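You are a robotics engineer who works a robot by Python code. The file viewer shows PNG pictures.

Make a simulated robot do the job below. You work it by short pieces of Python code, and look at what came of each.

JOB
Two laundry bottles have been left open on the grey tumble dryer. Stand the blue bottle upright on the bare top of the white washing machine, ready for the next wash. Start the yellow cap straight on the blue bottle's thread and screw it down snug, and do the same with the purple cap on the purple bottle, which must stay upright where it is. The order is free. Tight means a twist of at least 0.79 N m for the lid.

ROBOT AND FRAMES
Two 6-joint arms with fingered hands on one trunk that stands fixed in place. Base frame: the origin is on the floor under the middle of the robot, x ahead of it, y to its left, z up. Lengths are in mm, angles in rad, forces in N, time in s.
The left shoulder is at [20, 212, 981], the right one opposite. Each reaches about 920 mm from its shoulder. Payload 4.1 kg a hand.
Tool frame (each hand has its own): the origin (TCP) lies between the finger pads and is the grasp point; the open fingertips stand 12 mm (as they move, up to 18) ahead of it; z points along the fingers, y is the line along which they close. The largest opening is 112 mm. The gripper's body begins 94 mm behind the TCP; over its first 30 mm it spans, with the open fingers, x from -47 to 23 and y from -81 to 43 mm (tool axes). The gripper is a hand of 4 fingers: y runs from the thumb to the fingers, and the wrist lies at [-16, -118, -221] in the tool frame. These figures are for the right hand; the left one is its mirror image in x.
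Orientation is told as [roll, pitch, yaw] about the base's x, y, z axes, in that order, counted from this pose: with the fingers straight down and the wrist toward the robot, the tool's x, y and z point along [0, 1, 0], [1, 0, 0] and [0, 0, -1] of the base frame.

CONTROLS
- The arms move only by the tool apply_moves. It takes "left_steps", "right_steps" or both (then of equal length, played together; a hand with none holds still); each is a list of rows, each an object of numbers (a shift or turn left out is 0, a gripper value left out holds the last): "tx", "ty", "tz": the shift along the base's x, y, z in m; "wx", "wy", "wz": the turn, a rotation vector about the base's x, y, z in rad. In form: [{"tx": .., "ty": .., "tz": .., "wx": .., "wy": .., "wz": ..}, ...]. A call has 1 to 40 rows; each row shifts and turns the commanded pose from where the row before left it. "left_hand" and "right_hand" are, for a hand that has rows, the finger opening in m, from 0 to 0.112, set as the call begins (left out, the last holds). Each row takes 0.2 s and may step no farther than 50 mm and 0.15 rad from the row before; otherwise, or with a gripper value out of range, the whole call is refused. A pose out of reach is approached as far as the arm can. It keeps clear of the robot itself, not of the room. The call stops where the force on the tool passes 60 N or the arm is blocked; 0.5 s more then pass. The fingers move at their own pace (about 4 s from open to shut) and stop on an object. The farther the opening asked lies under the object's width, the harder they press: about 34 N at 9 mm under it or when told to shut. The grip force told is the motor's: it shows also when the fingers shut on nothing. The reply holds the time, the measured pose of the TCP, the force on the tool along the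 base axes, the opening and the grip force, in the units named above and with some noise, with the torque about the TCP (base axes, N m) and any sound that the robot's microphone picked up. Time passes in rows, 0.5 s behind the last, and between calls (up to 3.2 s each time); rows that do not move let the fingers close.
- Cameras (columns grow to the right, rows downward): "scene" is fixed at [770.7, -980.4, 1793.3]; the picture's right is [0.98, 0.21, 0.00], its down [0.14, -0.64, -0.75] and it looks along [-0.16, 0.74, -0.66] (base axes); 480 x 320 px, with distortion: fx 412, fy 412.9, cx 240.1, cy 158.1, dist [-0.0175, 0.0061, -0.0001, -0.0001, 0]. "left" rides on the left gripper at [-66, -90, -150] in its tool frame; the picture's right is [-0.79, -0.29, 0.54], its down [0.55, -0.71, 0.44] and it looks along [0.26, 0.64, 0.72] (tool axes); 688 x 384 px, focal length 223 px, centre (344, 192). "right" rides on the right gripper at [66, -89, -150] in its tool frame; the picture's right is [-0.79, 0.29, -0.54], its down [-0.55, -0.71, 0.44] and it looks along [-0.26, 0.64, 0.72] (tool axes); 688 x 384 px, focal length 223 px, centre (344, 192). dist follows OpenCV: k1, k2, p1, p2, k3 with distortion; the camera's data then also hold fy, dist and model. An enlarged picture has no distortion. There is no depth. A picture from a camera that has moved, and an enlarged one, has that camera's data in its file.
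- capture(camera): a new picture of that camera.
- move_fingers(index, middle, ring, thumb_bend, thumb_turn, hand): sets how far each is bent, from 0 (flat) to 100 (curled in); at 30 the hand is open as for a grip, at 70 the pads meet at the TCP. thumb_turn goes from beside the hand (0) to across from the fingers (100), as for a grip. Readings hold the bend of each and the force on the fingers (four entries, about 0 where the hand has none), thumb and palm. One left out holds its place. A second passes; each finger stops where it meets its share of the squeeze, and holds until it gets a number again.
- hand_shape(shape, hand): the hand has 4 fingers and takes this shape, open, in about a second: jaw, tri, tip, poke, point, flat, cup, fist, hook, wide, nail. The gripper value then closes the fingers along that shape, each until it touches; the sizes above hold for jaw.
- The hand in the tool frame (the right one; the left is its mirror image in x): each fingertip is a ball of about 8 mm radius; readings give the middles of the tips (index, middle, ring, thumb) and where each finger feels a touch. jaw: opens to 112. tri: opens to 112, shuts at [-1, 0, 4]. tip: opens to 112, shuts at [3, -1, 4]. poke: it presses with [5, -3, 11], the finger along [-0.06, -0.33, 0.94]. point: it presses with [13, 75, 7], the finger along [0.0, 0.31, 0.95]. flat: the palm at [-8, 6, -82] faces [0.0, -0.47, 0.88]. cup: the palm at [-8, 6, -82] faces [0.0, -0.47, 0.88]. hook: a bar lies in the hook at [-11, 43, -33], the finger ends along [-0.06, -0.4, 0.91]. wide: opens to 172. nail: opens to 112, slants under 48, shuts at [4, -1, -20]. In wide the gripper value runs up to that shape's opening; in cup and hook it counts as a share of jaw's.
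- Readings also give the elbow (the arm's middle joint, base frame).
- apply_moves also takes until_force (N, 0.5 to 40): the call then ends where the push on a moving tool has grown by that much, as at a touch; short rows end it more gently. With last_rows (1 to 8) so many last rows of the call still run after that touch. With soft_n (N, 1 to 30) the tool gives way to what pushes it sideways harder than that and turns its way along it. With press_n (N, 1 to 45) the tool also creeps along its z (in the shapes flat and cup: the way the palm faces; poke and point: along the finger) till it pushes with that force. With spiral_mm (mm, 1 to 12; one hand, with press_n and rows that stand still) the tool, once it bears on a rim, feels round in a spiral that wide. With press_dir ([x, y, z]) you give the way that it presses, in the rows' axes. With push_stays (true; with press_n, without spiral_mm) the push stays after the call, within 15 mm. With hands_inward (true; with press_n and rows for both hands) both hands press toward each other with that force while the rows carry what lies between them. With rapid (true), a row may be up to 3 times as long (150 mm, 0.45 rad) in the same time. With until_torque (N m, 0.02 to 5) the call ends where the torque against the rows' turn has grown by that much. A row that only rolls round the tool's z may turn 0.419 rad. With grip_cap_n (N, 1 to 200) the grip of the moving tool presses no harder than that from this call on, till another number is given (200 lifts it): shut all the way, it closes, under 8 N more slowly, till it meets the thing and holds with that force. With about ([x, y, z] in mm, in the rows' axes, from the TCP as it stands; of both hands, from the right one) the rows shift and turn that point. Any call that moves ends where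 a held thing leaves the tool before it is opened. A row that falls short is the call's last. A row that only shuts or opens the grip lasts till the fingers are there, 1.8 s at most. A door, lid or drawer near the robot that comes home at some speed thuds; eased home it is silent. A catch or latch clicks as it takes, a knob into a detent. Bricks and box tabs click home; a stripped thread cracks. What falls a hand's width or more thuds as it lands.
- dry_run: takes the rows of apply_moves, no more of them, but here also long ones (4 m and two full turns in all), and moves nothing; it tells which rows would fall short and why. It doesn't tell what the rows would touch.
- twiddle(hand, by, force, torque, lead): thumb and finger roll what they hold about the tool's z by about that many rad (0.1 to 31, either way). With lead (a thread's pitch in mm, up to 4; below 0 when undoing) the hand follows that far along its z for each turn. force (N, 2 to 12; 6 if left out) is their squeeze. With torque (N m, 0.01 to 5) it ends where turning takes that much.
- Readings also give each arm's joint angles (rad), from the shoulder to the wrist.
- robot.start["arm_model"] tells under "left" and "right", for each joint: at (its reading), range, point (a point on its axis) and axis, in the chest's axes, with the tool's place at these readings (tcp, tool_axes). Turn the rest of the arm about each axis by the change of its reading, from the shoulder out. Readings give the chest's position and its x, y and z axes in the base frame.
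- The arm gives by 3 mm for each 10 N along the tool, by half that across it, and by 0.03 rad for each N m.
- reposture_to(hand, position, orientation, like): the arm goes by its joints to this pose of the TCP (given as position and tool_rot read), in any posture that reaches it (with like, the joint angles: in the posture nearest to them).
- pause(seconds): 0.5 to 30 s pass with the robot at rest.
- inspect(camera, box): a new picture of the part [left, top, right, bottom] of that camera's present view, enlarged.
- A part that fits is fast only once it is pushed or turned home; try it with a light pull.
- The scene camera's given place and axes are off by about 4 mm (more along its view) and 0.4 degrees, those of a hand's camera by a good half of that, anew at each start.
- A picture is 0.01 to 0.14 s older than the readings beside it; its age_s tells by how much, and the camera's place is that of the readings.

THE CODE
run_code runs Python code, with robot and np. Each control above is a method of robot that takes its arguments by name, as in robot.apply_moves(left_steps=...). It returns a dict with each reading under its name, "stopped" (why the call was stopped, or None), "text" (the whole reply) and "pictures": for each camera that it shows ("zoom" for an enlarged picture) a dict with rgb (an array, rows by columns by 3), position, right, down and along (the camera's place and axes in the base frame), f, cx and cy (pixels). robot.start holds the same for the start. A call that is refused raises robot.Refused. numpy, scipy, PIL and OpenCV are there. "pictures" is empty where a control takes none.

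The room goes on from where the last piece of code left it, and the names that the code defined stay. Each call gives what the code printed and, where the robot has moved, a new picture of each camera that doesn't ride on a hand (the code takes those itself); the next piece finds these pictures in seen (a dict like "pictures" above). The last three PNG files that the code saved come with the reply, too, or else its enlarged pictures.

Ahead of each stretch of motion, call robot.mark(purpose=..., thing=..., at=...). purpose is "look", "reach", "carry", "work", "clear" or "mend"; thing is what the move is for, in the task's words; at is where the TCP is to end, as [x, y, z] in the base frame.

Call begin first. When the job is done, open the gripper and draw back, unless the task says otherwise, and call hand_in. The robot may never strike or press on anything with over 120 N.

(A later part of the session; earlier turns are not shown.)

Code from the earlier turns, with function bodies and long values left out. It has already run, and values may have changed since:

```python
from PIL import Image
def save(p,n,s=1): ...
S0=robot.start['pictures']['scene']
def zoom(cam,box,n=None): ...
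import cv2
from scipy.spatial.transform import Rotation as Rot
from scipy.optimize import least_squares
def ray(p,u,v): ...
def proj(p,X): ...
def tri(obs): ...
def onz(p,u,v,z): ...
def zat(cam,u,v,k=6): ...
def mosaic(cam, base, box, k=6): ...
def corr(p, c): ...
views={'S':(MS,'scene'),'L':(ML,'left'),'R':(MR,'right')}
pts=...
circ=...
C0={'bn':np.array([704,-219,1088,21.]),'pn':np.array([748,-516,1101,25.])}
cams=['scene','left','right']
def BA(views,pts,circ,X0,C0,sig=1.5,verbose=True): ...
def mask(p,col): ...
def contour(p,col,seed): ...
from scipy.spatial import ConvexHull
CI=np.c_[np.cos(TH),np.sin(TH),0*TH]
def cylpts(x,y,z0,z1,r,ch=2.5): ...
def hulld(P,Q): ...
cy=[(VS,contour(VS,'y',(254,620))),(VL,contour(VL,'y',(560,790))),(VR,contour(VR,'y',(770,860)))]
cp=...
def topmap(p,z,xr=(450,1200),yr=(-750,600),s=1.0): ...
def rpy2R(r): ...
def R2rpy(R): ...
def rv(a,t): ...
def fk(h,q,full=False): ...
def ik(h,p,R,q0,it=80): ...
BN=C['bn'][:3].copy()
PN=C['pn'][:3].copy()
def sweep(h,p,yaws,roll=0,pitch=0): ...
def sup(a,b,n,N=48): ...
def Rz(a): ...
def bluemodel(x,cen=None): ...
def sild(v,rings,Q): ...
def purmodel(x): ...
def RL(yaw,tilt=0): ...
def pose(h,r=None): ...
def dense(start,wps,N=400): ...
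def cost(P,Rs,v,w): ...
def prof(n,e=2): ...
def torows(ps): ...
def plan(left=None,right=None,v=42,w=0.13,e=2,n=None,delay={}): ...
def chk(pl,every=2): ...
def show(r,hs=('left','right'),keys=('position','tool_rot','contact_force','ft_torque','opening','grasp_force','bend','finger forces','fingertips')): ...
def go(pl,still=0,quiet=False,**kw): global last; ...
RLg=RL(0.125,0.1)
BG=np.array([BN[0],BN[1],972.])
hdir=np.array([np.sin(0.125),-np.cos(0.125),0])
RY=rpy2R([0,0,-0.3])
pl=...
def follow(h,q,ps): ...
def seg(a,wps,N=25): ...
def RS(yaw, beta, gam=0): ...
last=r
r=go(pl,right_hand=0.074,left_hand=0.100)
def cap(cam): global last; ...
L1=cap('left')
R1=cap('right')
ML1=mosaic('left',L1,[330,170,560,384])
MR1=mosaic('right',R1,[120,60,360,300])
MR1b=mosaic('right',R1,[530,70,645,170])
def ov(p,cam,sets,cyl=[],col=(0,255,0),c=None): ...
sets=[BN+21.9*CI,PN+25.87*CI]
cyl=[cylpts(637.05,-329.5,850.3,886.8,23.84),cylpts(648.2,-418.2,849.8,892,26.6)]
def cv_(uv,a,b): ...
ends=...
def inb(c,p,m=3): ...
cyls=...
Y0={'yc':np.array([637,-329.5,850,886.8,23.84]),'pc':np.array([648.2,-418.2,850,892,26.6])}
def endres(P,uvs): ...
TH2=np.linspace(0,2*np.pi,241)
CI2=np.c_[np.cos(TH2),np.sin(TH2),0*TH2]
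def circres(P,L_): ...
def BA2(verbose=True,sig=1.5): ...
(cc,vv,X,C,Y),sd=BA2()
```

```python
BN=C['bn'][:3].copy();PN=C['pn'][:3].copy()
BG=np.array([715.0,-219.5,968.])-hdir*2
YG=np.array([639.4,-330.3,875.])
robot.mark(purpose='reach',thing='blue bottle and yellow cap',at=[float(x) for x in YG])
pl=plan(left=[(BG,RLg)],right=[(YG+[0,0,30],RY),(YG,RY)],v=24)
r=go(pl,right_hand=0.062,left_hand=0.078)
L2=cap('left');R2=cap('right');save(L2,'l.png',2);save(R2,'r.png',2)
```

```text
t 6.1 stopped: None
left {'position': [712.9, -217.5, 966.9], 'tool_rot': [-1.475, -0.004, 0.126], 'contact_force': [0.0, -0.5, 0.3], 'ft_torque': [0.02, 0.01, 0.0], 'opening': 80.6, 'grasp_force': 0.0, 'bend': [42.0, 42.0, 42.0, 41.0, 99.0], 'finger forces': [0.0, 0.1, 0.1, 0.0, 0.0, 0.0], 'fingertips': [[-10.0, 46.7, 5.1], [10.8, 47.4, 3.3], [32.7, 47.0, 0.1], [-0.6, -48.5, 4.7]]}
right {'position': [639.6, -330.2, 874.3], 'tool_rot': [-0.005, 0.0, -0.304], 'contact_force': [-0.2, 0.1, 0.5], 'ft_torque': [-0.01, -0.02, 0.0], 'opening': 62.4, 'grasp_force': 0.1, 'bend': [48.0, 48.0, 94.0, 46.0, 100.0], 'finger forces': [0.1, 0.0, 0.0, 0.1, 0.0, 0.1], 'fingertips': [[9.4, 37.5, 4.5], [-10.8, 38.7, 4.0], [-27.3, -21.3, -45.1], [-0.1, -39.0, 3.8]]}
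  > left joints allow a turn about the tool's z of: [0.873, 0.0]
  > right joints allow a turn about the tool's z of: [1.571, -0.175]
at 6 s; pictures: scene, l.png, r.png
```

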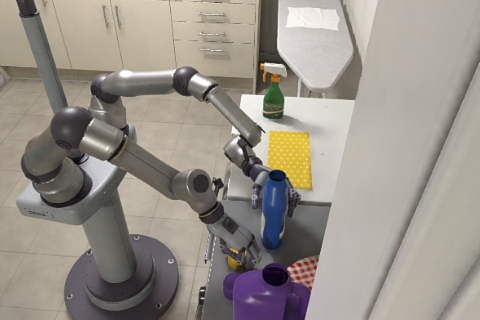

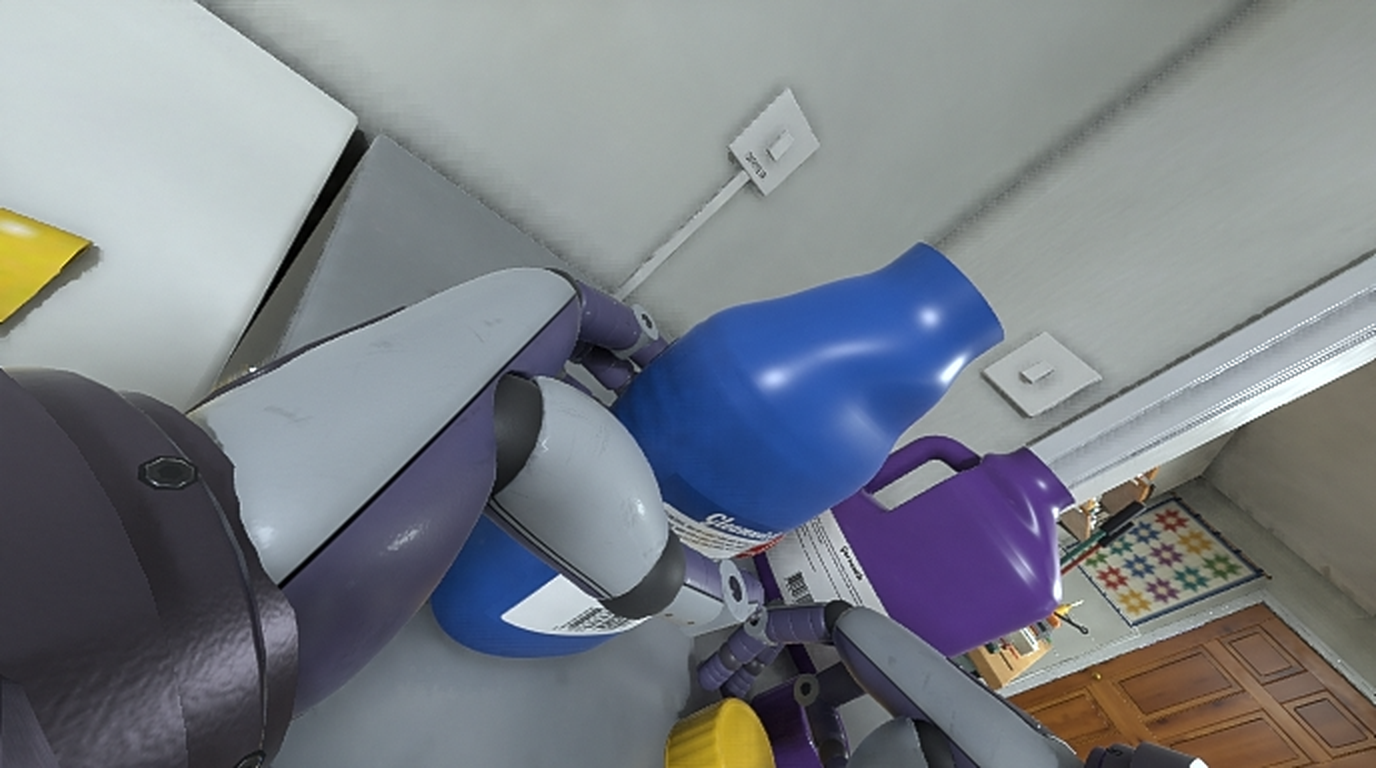

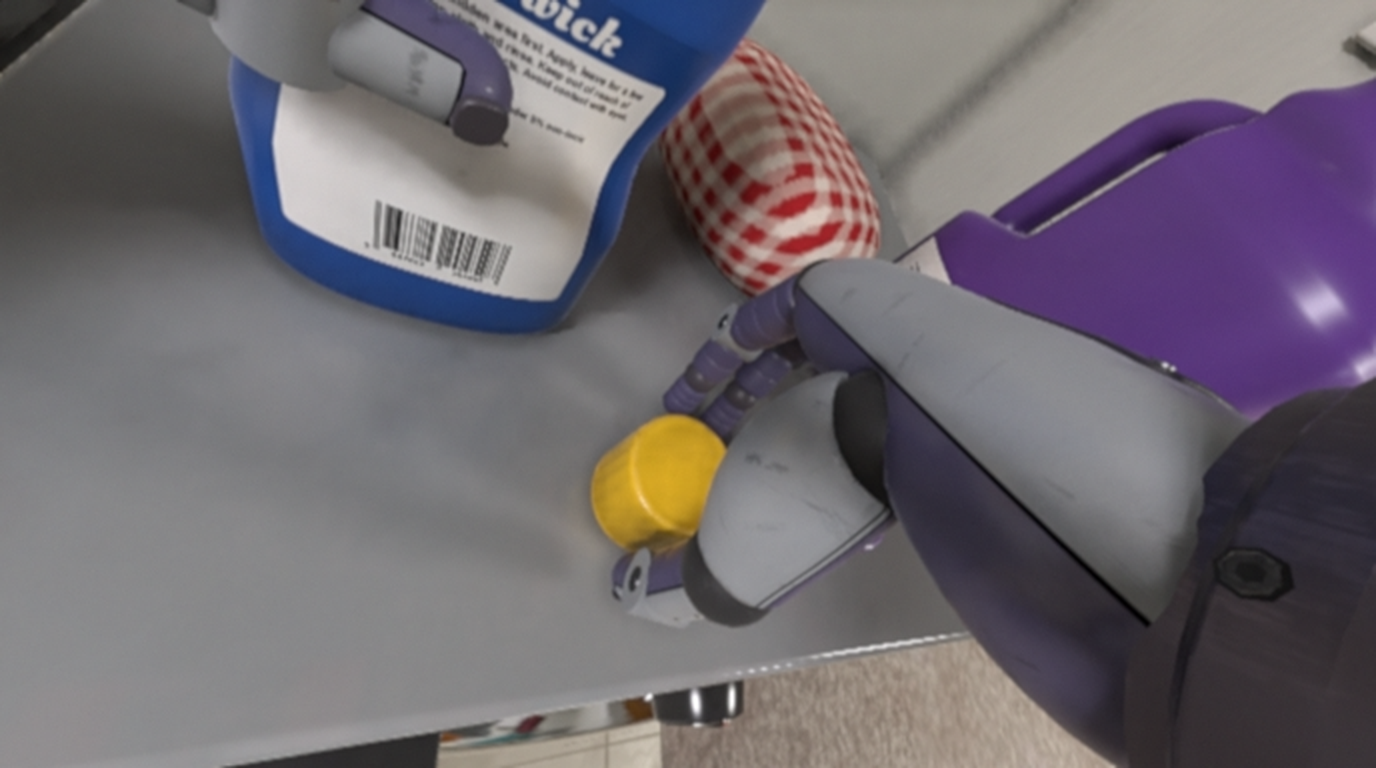

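```python
MR2=mosaic('right',R2,[270,180,385,300]);ML2=mosaic('left',L2,[205,100,550,340])
MS2=mosaic('scene',S0,[195,150,335,320])
r=robot.apply_moves(left_steps=[{}],right_steps=[{}],left_hand=0.03,right_hand=0.03);last=r;show(r)
R3=cap('right');L3=cap('left')
MR3=mosaic('right',R3,[270,180,385,300]);ML3=mosaic('left',L3,[205,100,550,340])
Image.fromarray(np.hstack([ov(m,'right',[],[cylpts(*Y['yc'])]) for m in (MR2,MR3)])).save('a.png')
Image.fromarray(((ML2['rgb'].astype(int)+ML3['rgb'])//2).astype('uint8')).resize((1380,960)).save('b.png')
```

```text
t 7.4 stopped: None
left {'position': [712.6, -217.5, 966.7], 'tool_rot': [-1.474, -0.005, 0.125], 'contact_force': [-1.4, 0.4, 0.3], 'ft_torque': [0.0, -0.09, -0.03], 'opening': 50.8, 'grasp_force': 34.0, 'bend': [50.0, 52.0, 52.0, 54.0, 100.0], 'finger forces': [17.8, 9.9, 4.5, 0.0, 33.1, 0.0], 'fingertips': [[-9.0, 34.3, 4.2], [11.3, 33.5, 4.7], [31.1, 33.9, -0.6], [0.2, -37.2, 3.0]]}
right {'position': [639.5, -330.1, 874.4], 'tool_rot': [-0.005, 0.0, -0.302], 'contact_force': [0.5, 0.1, 0.8], 'ft_torque': [-0.04, 0.0, 0.0], 'opening': 35.2, 'grasp_force': 29.3, 'bend': [55.0, 57.0, 98.0, 55.0, 100.0], 'finger forces': [17.3, 15.8, 0.1, 0.0, 32.1, 0.0], 'fingertips': [[9.3, 27.4, 5.9], [-10.6, 25.5, 3.8], [-27.9, -23.1, -54.3], [0.7, -29.8, 4.1]]}
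  > left_mean force: [0.13, 0.27, -0.25]
  > left_touch: [[-9.5, 31.2, 3.8], [9.0, 29.6, 4.5], [32.1, 28.4, 0.9], [0.5, -31.2, 4.2]]
  > right_mean force: [0.1, -0.18, 0.04]
  > right_touch: [[8.3, 23.4, 4.7], [-10.3, 21.8, 4.0], -, [0.7, -24.9, 4.0]]
  > left joints allow a turn about the tool's z of: [0.873, 0.0]
  > right joints allow a turn about the tool's z of: [1.571, -0.175]
at 7 s; pictures: scene, a.png, b.png
```

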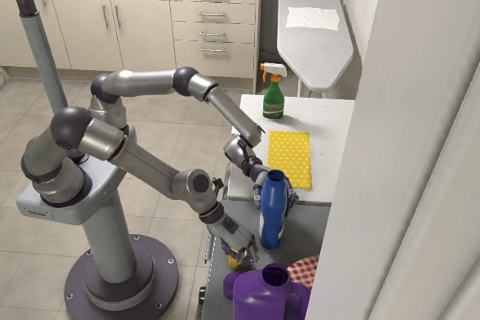

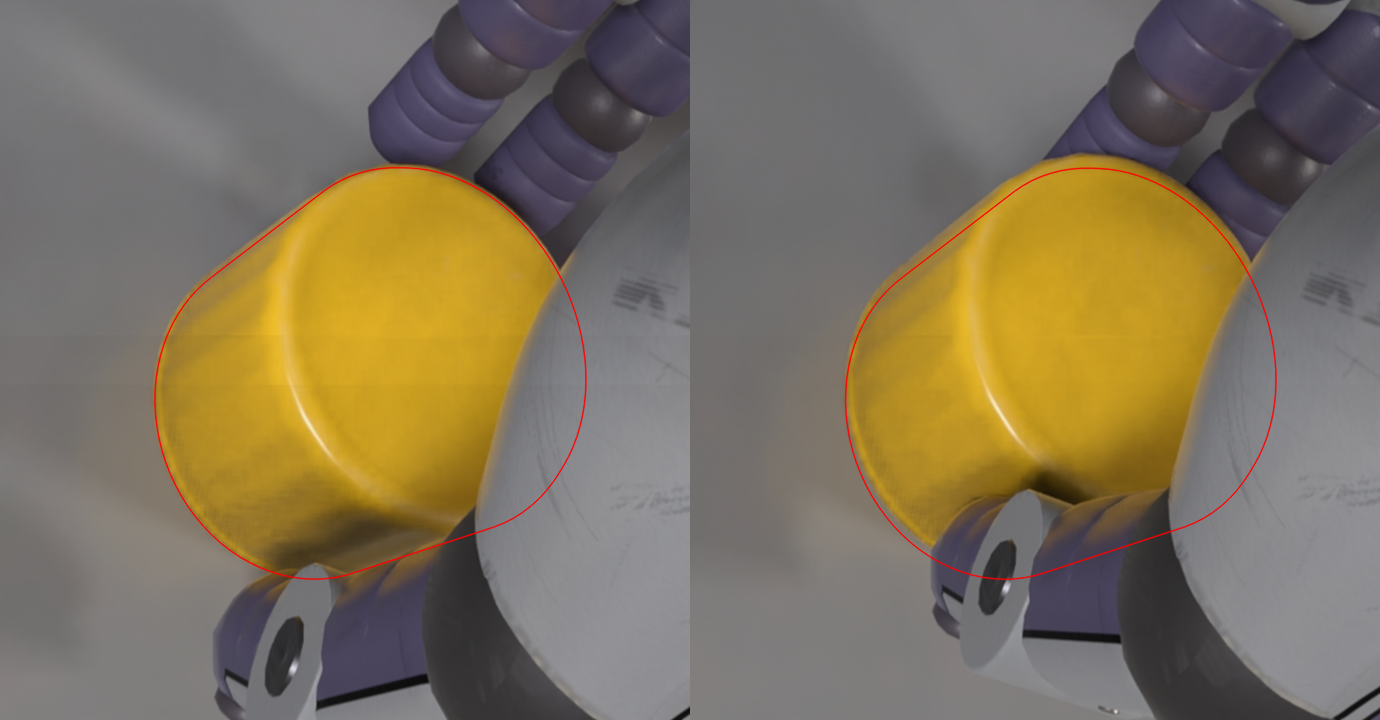

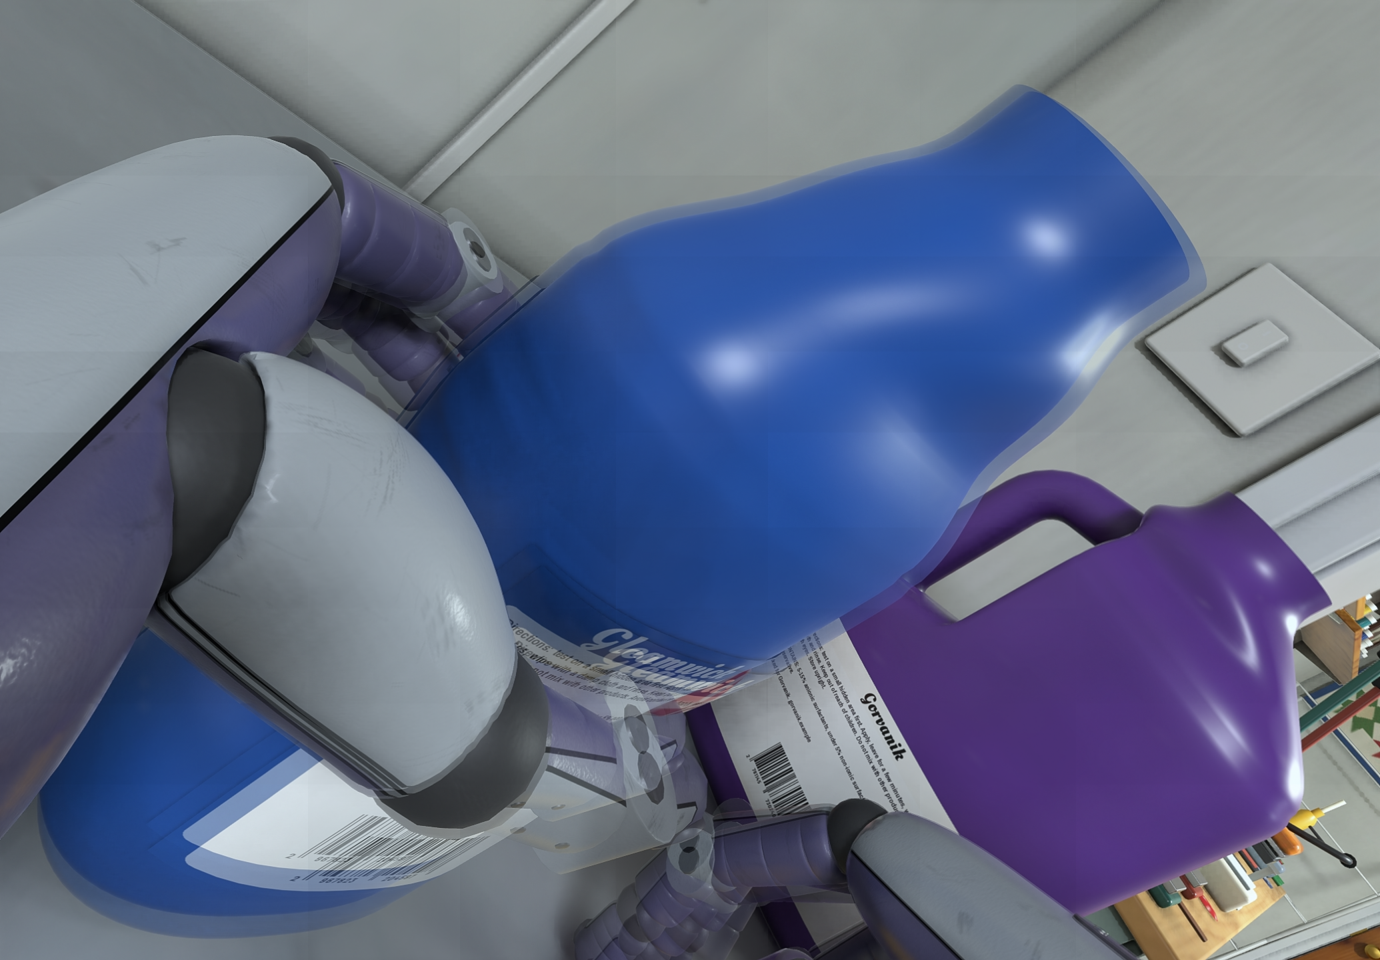

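```python
BPl=np.array([598.,27,968.])
RY1=rpy2R([0,0,0.9])
pl=plan(left=[(BG+[0,0,38],RLg),(BPl+[0,0,42],RLg),(BPl+[0,0,7],RLg)],
        right=[(YG+[-5,0,130],rpy2R([0,0,-0.25])),(np.array([600,-190,1160.]),rpy2R([0,0,0.3])),(np.array([598,5,1165.]),rpy2R([0,0,0.75])),(np.array([598,25,1132.]),RY1)],v={'left':28,'right':36},e=3)
chk(pl)
for (a,_),(b,_) in zip(pl['left'],pl['right']): print(np.linalg.norm((a-b)[:2]).round(),(b[2]-27-(a[2]+118)).round(),end=' | ')
```

```text
l 0 [ 715. -218.  968.] [-0.31  1.24  0.92  2.05  0.47 -0.99] 0.0 wrist [570. -12. 974.]
l 2 [ 712. -212.  982.] [-0.31  1.2   0.95  2.04  0.46 -0.98] 0.0 wrist [567.  -7. 988.]
l 4 [ 698. -183.  998.] [-0.28  1.1   1.1   2.09  0.51 -1.05] 0.0 wrist [ 553.   22. 1004.]
l 6 [ 682. -149. 1005.] [-0.23  1.01  1.26  2.12  0.58 -1.12] 0.0 wrist [ 537.   57. 1010.]
l 8 [ 665. -114. 1007.] [-0.18  0.93  1.39  2.12  0.64 -1.17] 0.0 wrist [ 520.   92. 1013.]
l 10 [ 649.  -79. 1008.] [-0.12  0.87  1.5   2.1   0.7  -1.19] 0.0 wrist [ 504.  127. 1014.]
l 12 [ 632.  -44. 1007.] [-0.06  0.81  1.59  2.07  0.75 -1.21] 0.0 wrist [ 487.  161. 1013.]
l 14 [ 615.   -9. 1002.] [ 0.01  0.76  1.67  2.02  0.81 -1.22] 0.0 wrist [ 470.  196. 1008.]
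l 16 [601.  21. 989.] [ 0.08  0.74  1.73  1.99  0.86 -1.25] 0.0 wrist [456. 227. 994.]
l 18 [598.  27. 975.] [ 0.1   0.76  1.75  1.99  0.89 -1.28] 0.0 wrist [453. 232. 981.]
r 0 [ 639. -330.  875.] [ 0.11  0.61  1.8  -1.56  0.39  1.49] 0.0 wrist [ 522. -311. 1096.]
r 2 [ 638. -329.  903.] [ 0.06  0.57  1.77 -1.37  0.41  1.31] 0.0 wrist [ 520. -312. 1125.]
r 4 [ 634. -319.  969.] [-0.03  0.5   1.65 -0.99  0.52  0.9 ] 0.1 wrist [ 515. -309. 1191.]
r 6 [ 626. -294. 1035.] [-0.13  0.45  1.5  -0.71  0.68  0.57] 0.0 wrist [ 507. -297. 1256.]
r 8 [ 615. -252. 1091.] [-0.22  0.43  1.34 -0.52  0.83  0.3 ] 0.0 wrist [ 498. -275. 1312.]
r 10 [ 606. -197. 1134.] [-0.33  0.46  1.16 -0.39  0.99  0.1 ] 0.0 wrist [ 495. -242. 1355.]
r 12 [ 600. -131. 1158.] [-0.43  0.54  0.99 -0.29  1.11 -0.05] 0.0 wrist [ 500. -196. 1380.]
r 14 [ 599.  -61. 1162.] [-0.51  0.65  0.82 -0.22  1.2  -0.16] 0.0 wrist [ 511. -141. 1384.]
r 16 [ 598.    5. 1149.] [-0.56  0.79  0.61 -0.12  1.3  -0.31] 0.0 wrist [ 527.  -92. 1371.]
r 18 [ 598.   25. 1132.] [-0.56  0.84  0.58 -0.06  1.3  -0.4 ] 0.0 wrist [ 537.  -78. 1353.]
every row is in reach
left fingertips at the last pose, as now bent (base frame): [[633.0, 28.0, 983.0], [632.0, 29.0, 963.0], [630.0, 35.0, 944.0], [561.0, 20.0, 974.0]]
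right fingertips at the last pose, as now bent (base frame): [[609.0, 52.0, 1127.0], [624.0, 38.0, 1128.0], [606.0, -10.0, 1186.0], [580.0, 1.0, 1128.0]]
136.0 -238.0 | 136.0 -234.0 | 139.0 -224.0 | 145.0 -202.0 | 151.0 -174.0 | 155.0 -144.0 | 156.0 -115.0 | 153.0 -87.0 | 147.0 -62.0 | 138.0 -39.0 | 126.0 -19.0 | 111.0 -4.0 | 93.0 6.0 | 74.0 12.0 | 54.0 15.0 | 34.0 17.0 | 17.0 16.0 | 6.0 14.0 | 2.0 12.0 |
at 7 s; pictures: scene
```

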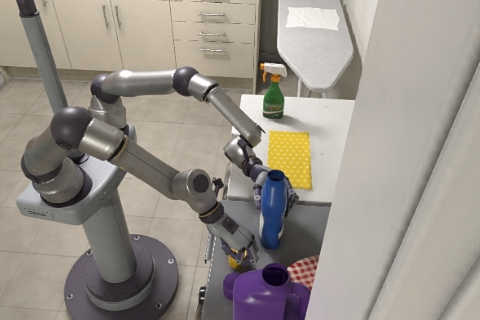

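```python
pl=plan(left=[(BG+[0,0,38],RLg),(BPl+[0,0,36],RLg),(BPl+[0,0,8],RLg)],
        right=[(YG+[-5,0,130],rpy2R([0,0,-0.25])),(np.array([600,-200,1168.]),rpy2R([0,0,0.3])),(np.array([598,0,1168.]),rpy2R([0,0,0.7])),(np.array([598,25,1133.]),RY1)],v={'left':28,'right':36},e=3)
robot.mark(purpose='carry',thing='blue bottle and yellow cap',at=[float(x) for x in BPl])
r=go(pl)
def snap(n=True):
    L=cap('left');R=cap('right')
    if n: save(L,'l.png',2);save(R,'r.png',2)
    return L,R
L4,R4=snap()
MS4=mosaic('scene',S0,[200,70,340,220]);save(MS4,'s.png')
```

```text
t 11.7 stopped: None
left {'position': [597.5, 29.6, 975.1], 'tool_rot': [-1.479, 0.012, 0.126], 'contact_force': [1.8, 3.1, -11.9], 'ft_torque': [-0.34, 0.25, -0.01], 'opening': 47.8, 'grasp_force': 34.5, 'bend': [50.0, 52.0, 54.0, 55.0, 99.0], 'finger forces': [22.2, 9.4, 3.4, 0.0, 32.9, 0.0], 'fingertips': [[-9.3, 36.1, 3.7], [10.6, 33.3, 3.4], [30.4, 30.5, -0.1], [-1.9, -37.0, 4.5]]}
right {'position': [599.2, 24.5, 1133.0], 'tool_rot': [-0.001, 0.005, 0.901], 'contact_force': [-1.9, -2.1, 3.4], 'ft_torque': [0.0, 0.01, 0.04], 'opening': 36.7, 'grasp_force': 25.3, 'bend': [56.0, 57.0, 100.0, 57.0, 100.0], 'finger forces': [13.5, 11.9, 0.1, 0.0, 26.8, 0.0], 'fingertips': [[8.2, 27.2, 5.6], [-10.6, 25.5, 3.8], [-28.9, -24.3, -62.6], [-0.6, -31.1, 3.1]]}
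  > left_touch: [[-10.1, 32.1, 3.3], [10.0, 27.8, 3.8], [31.4, 25.4, 1.1], [-2.6, -31.7, 3.8]]
  > right_touch: [[7.4, 21.9, 6.3], [-9.9, 20.3, 4.5], -, [-0.5, -26.1, 3.7]]
  > left joints allow a turn about the tool's z of: [2.269, -0.524]
  > right joints allow a turn about the tool's z of: [1.396, 0.0]
at 12 s; pictures: scene, l.png, r.png, s.png
```

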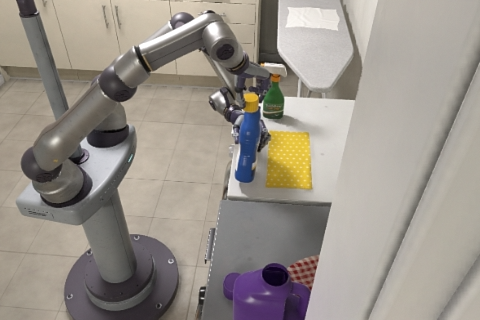

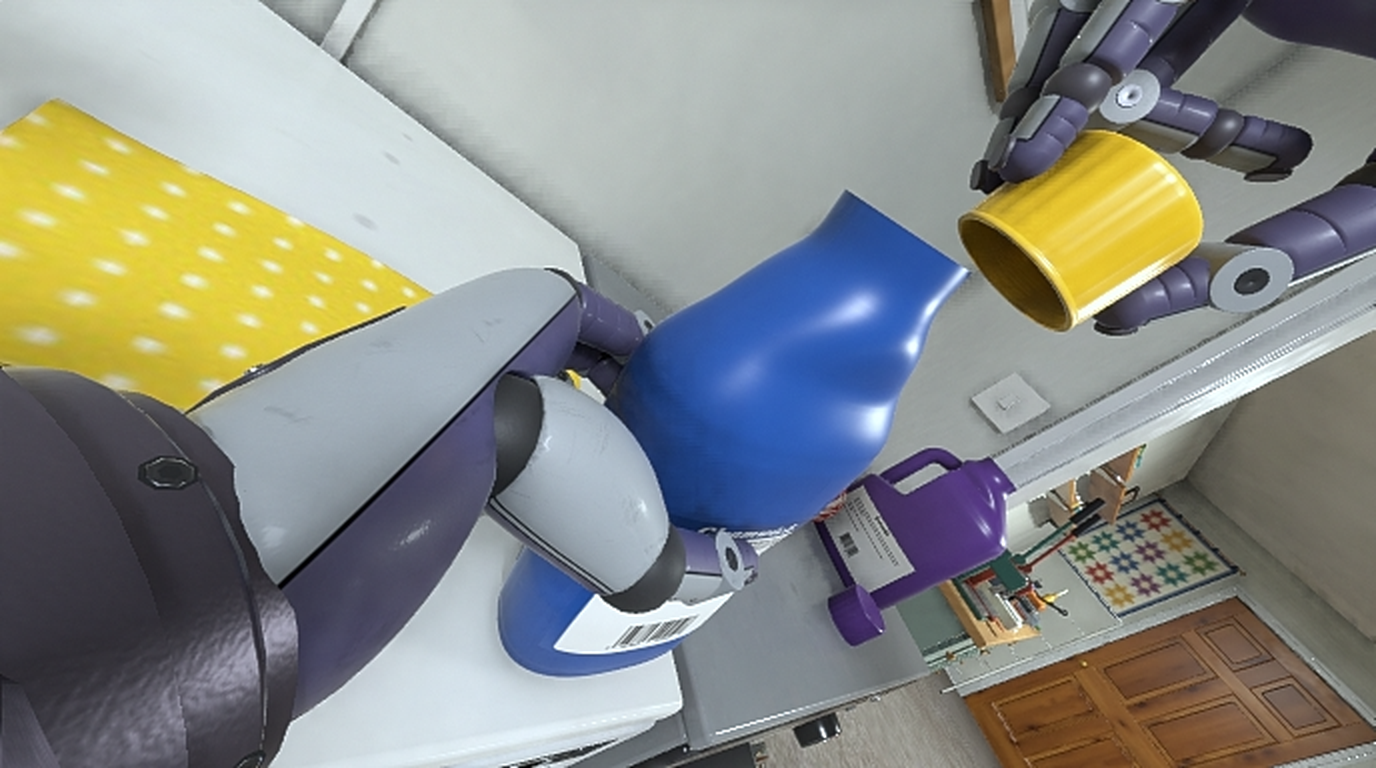

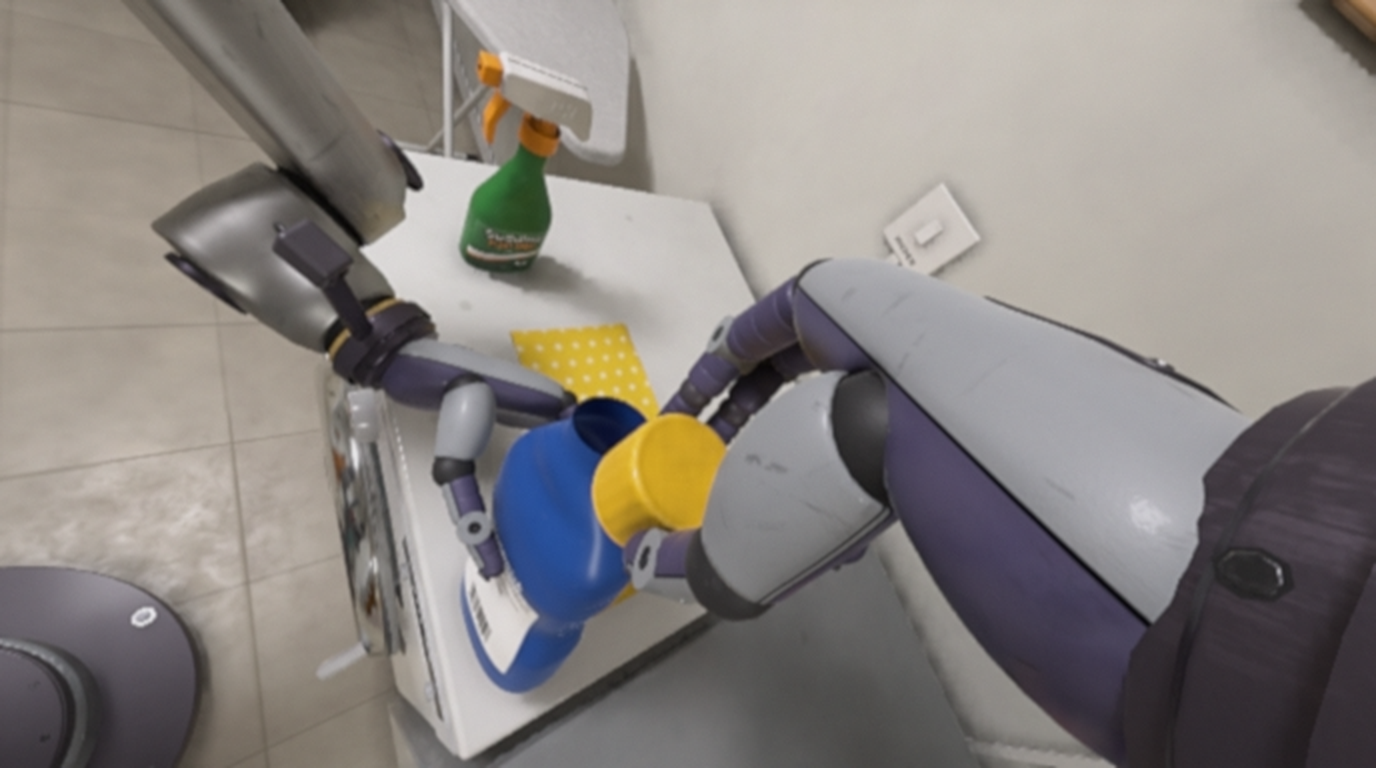

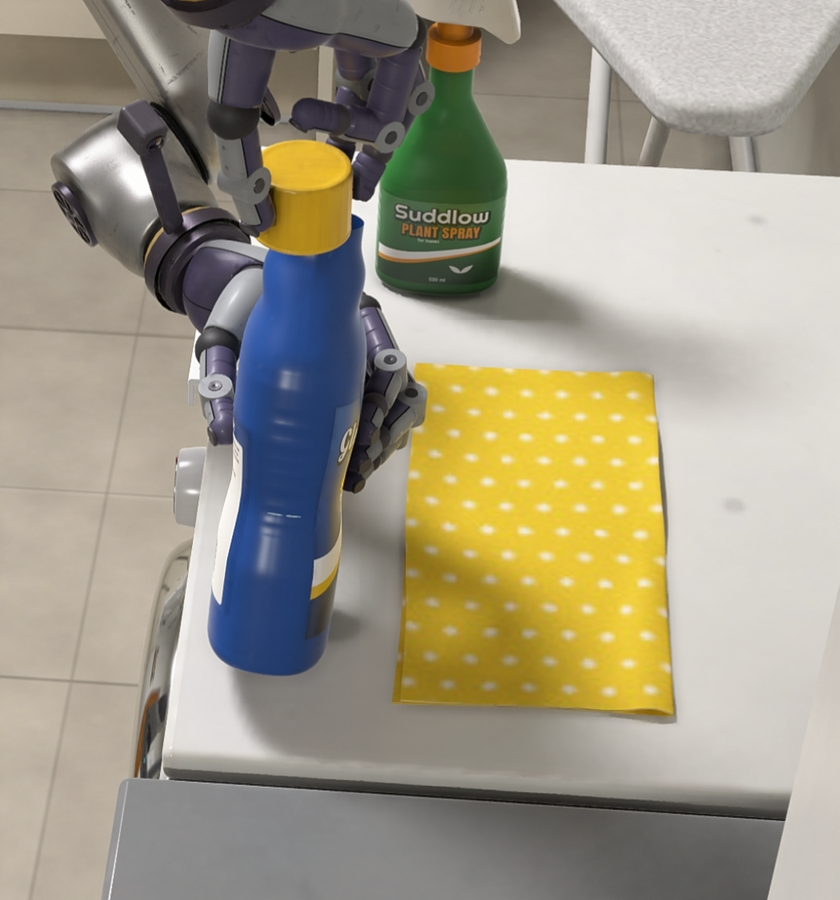

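```python
r=robot.capture(camera='left');print(r['text'],r.keys())
L4,R4=snap(False)
ML4=mosaic('left',L4,[235,55,615,345],k=4);MR4=mosaic('right',R4,[220,185,380,355]);MS4=mosaic('scene',S0,[200,70,340,220])
save(ML4,'a.png');save(MR4,'b.png');save(MS4,'c.png')
```

```text
taken dict_keys(['stopped', 'text', 'taken', 'pictures'])
at 12 s; pictures: a.png, b.png, c.png
```

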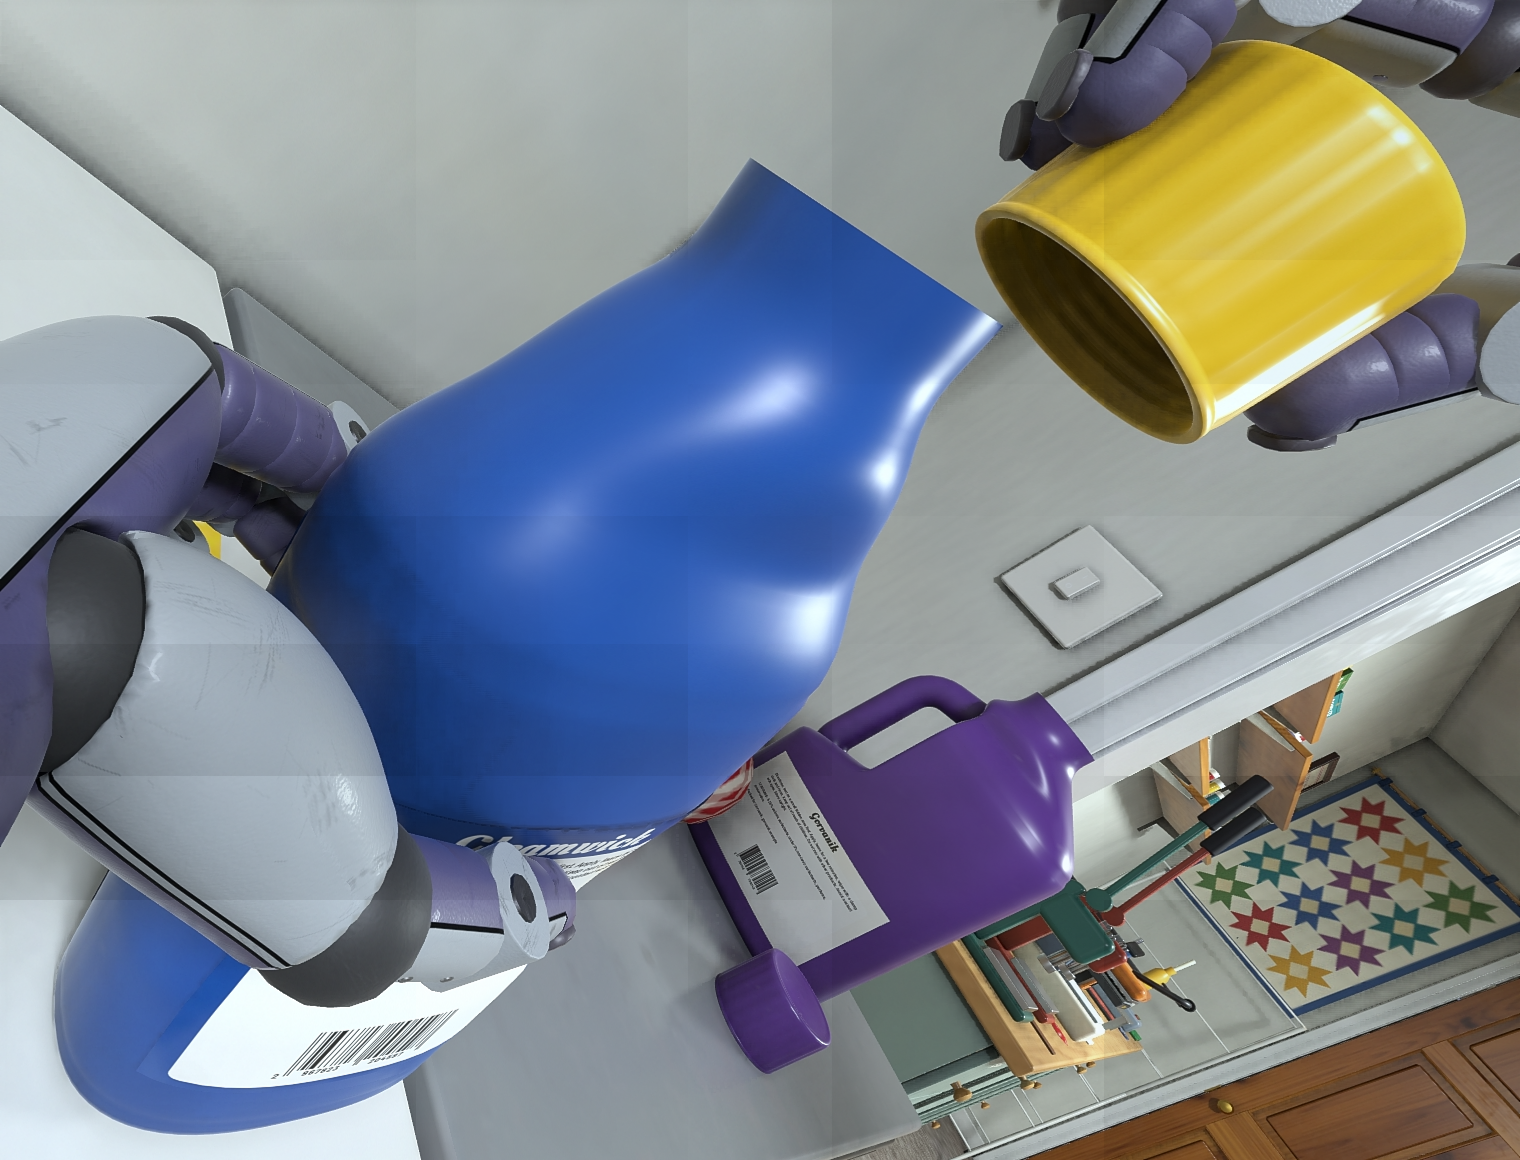

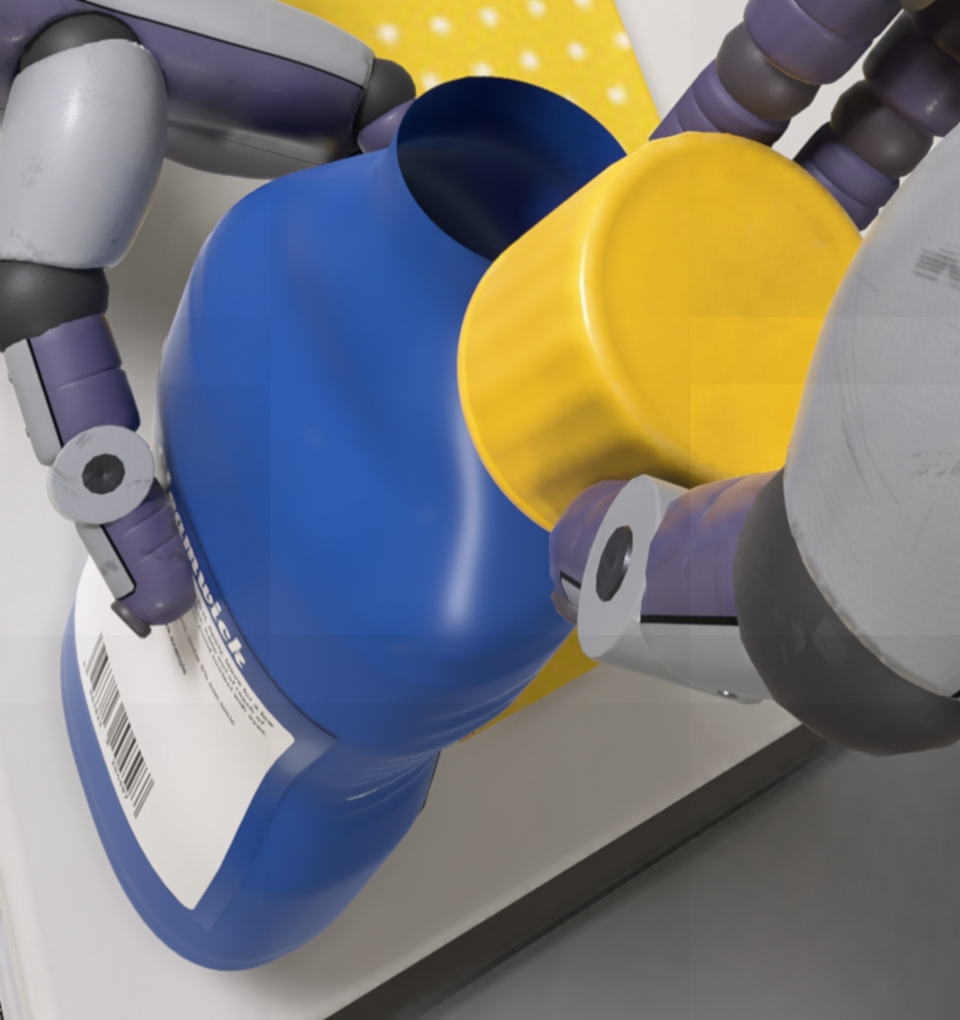

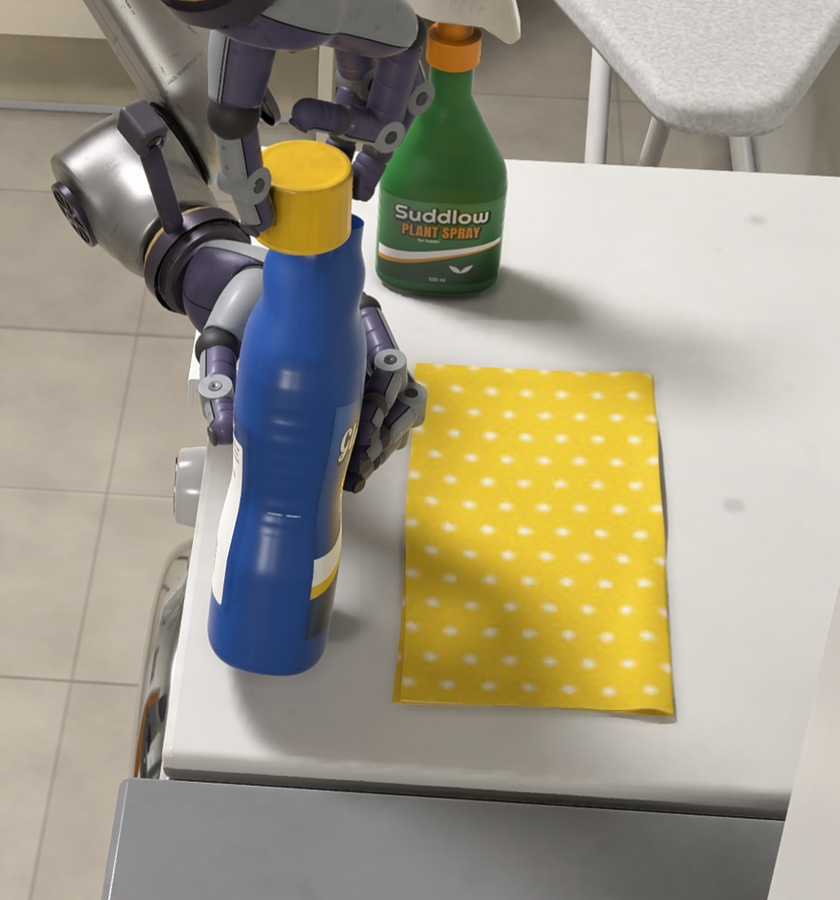

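```python
BO=np.array([715.3,-219.6,848.]);BH=1085.43-848
BF={k:X[k]-BO for k in X if k[:2] in('bl','bc')}
def V(p,cam): return corr(p,cc[cam])
def fitbottle(ptobs,circobs,endobs,x0=None):
    def res(x):
        R=Rot.from_rotvec(x[3:]).as_matrix();t=x[:3];r=[]
        for v,k,uv in ptobs: r.extend(proj(v,R@BF[k]+t)[0]-uv)
        N=(np.array([0,0,BH])+21.87*CI2)@R.T+t
        for v,L_ in circobs: r.extend(circres(proj(v,N),L_))
        for v,L_ in endobs: r.extend(endres(proj(v,N[:-1]),L_))
        return np.array(r)
    s=least_squares(res,[598,20,855,0,0,0] if x0 is None else x0,x_scale=[1,1,1,.01,.01,.01],loss='soft_l1',f_scale=3)
    print('res',s.fun.round(1));return s.x
vl,vr,vs=V(ML4,'left'),V(MR4,'right'),V(MS4,'scene')
xb=fitbottle([(vl,'bl_BL',(169,1075)),(vl,'bc_TL',(321,1032)),(vl,'bc_TR',(458,1010)),(vr,'bl_TR',(294,740)),(vr,'bl_BR',(193,909)),(vr,'bc_TL',(101,633)),(vr,'bc_TR',(154,781))],
 [(vr,[(397,150),(420,97),(480,76),(560,97),(620,147),(425,210),(485,257)])],[(vl,[(751,158),(1003,326)])])
Rb=Rot.from_rotvec(xb[3:]).as_matrix();print(xb,'axis',Rb[:,2],'neck',xb[:3]+Rb[:,2]*BH)
foot=(sup(52,30,2.8)@Rz(0.125+np.pi/2).T)@Rb.T+xb[:3];print('lowest',foot[np.argmin(foot[:,2])])
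print('TCP in bottle',Rb.T@(pose('left')[0]-xb[:3]))
```

```text
res [ -9.5   1.9 -13.4  -0.7  -6.7  -2.6   2.1   3.   -0.8   5.7   1.    2.6
  -1.7   4.2  -0.1  -0.2   0.1  -2.   -2.4  -3.4  -3.5   0.2  -6.7   0.3
  -4.6]
[593.207 -12.908 864.469  -0.324   0.039   0.019] axis [0.035 0.318 0.947] neck [ 601.529   62.64  1089.405]
lowest [597.614  36.096 847.848]
TCP in bottle [  0.265   5.068 118.485]
at 12 s; pictures: none, as the robot has not moved
```

```python
def crop(p,box,n=None,s=1):
    q=dict(p);l,t,r,b=box;q['rgb']=p['rgb'][t:b,l:r].copy();q['cx']=p['cx']-l;q['cy']=p['cy']-t
    if n: save(q,n,s)
    return q
A2=crop(ML2,[0,850,1400,1440],'a.png');B2=crop(ML2,[1300,50,2070,1000],'b.png')
```

```text
at 12 s; pictures: a.png, b.png
```

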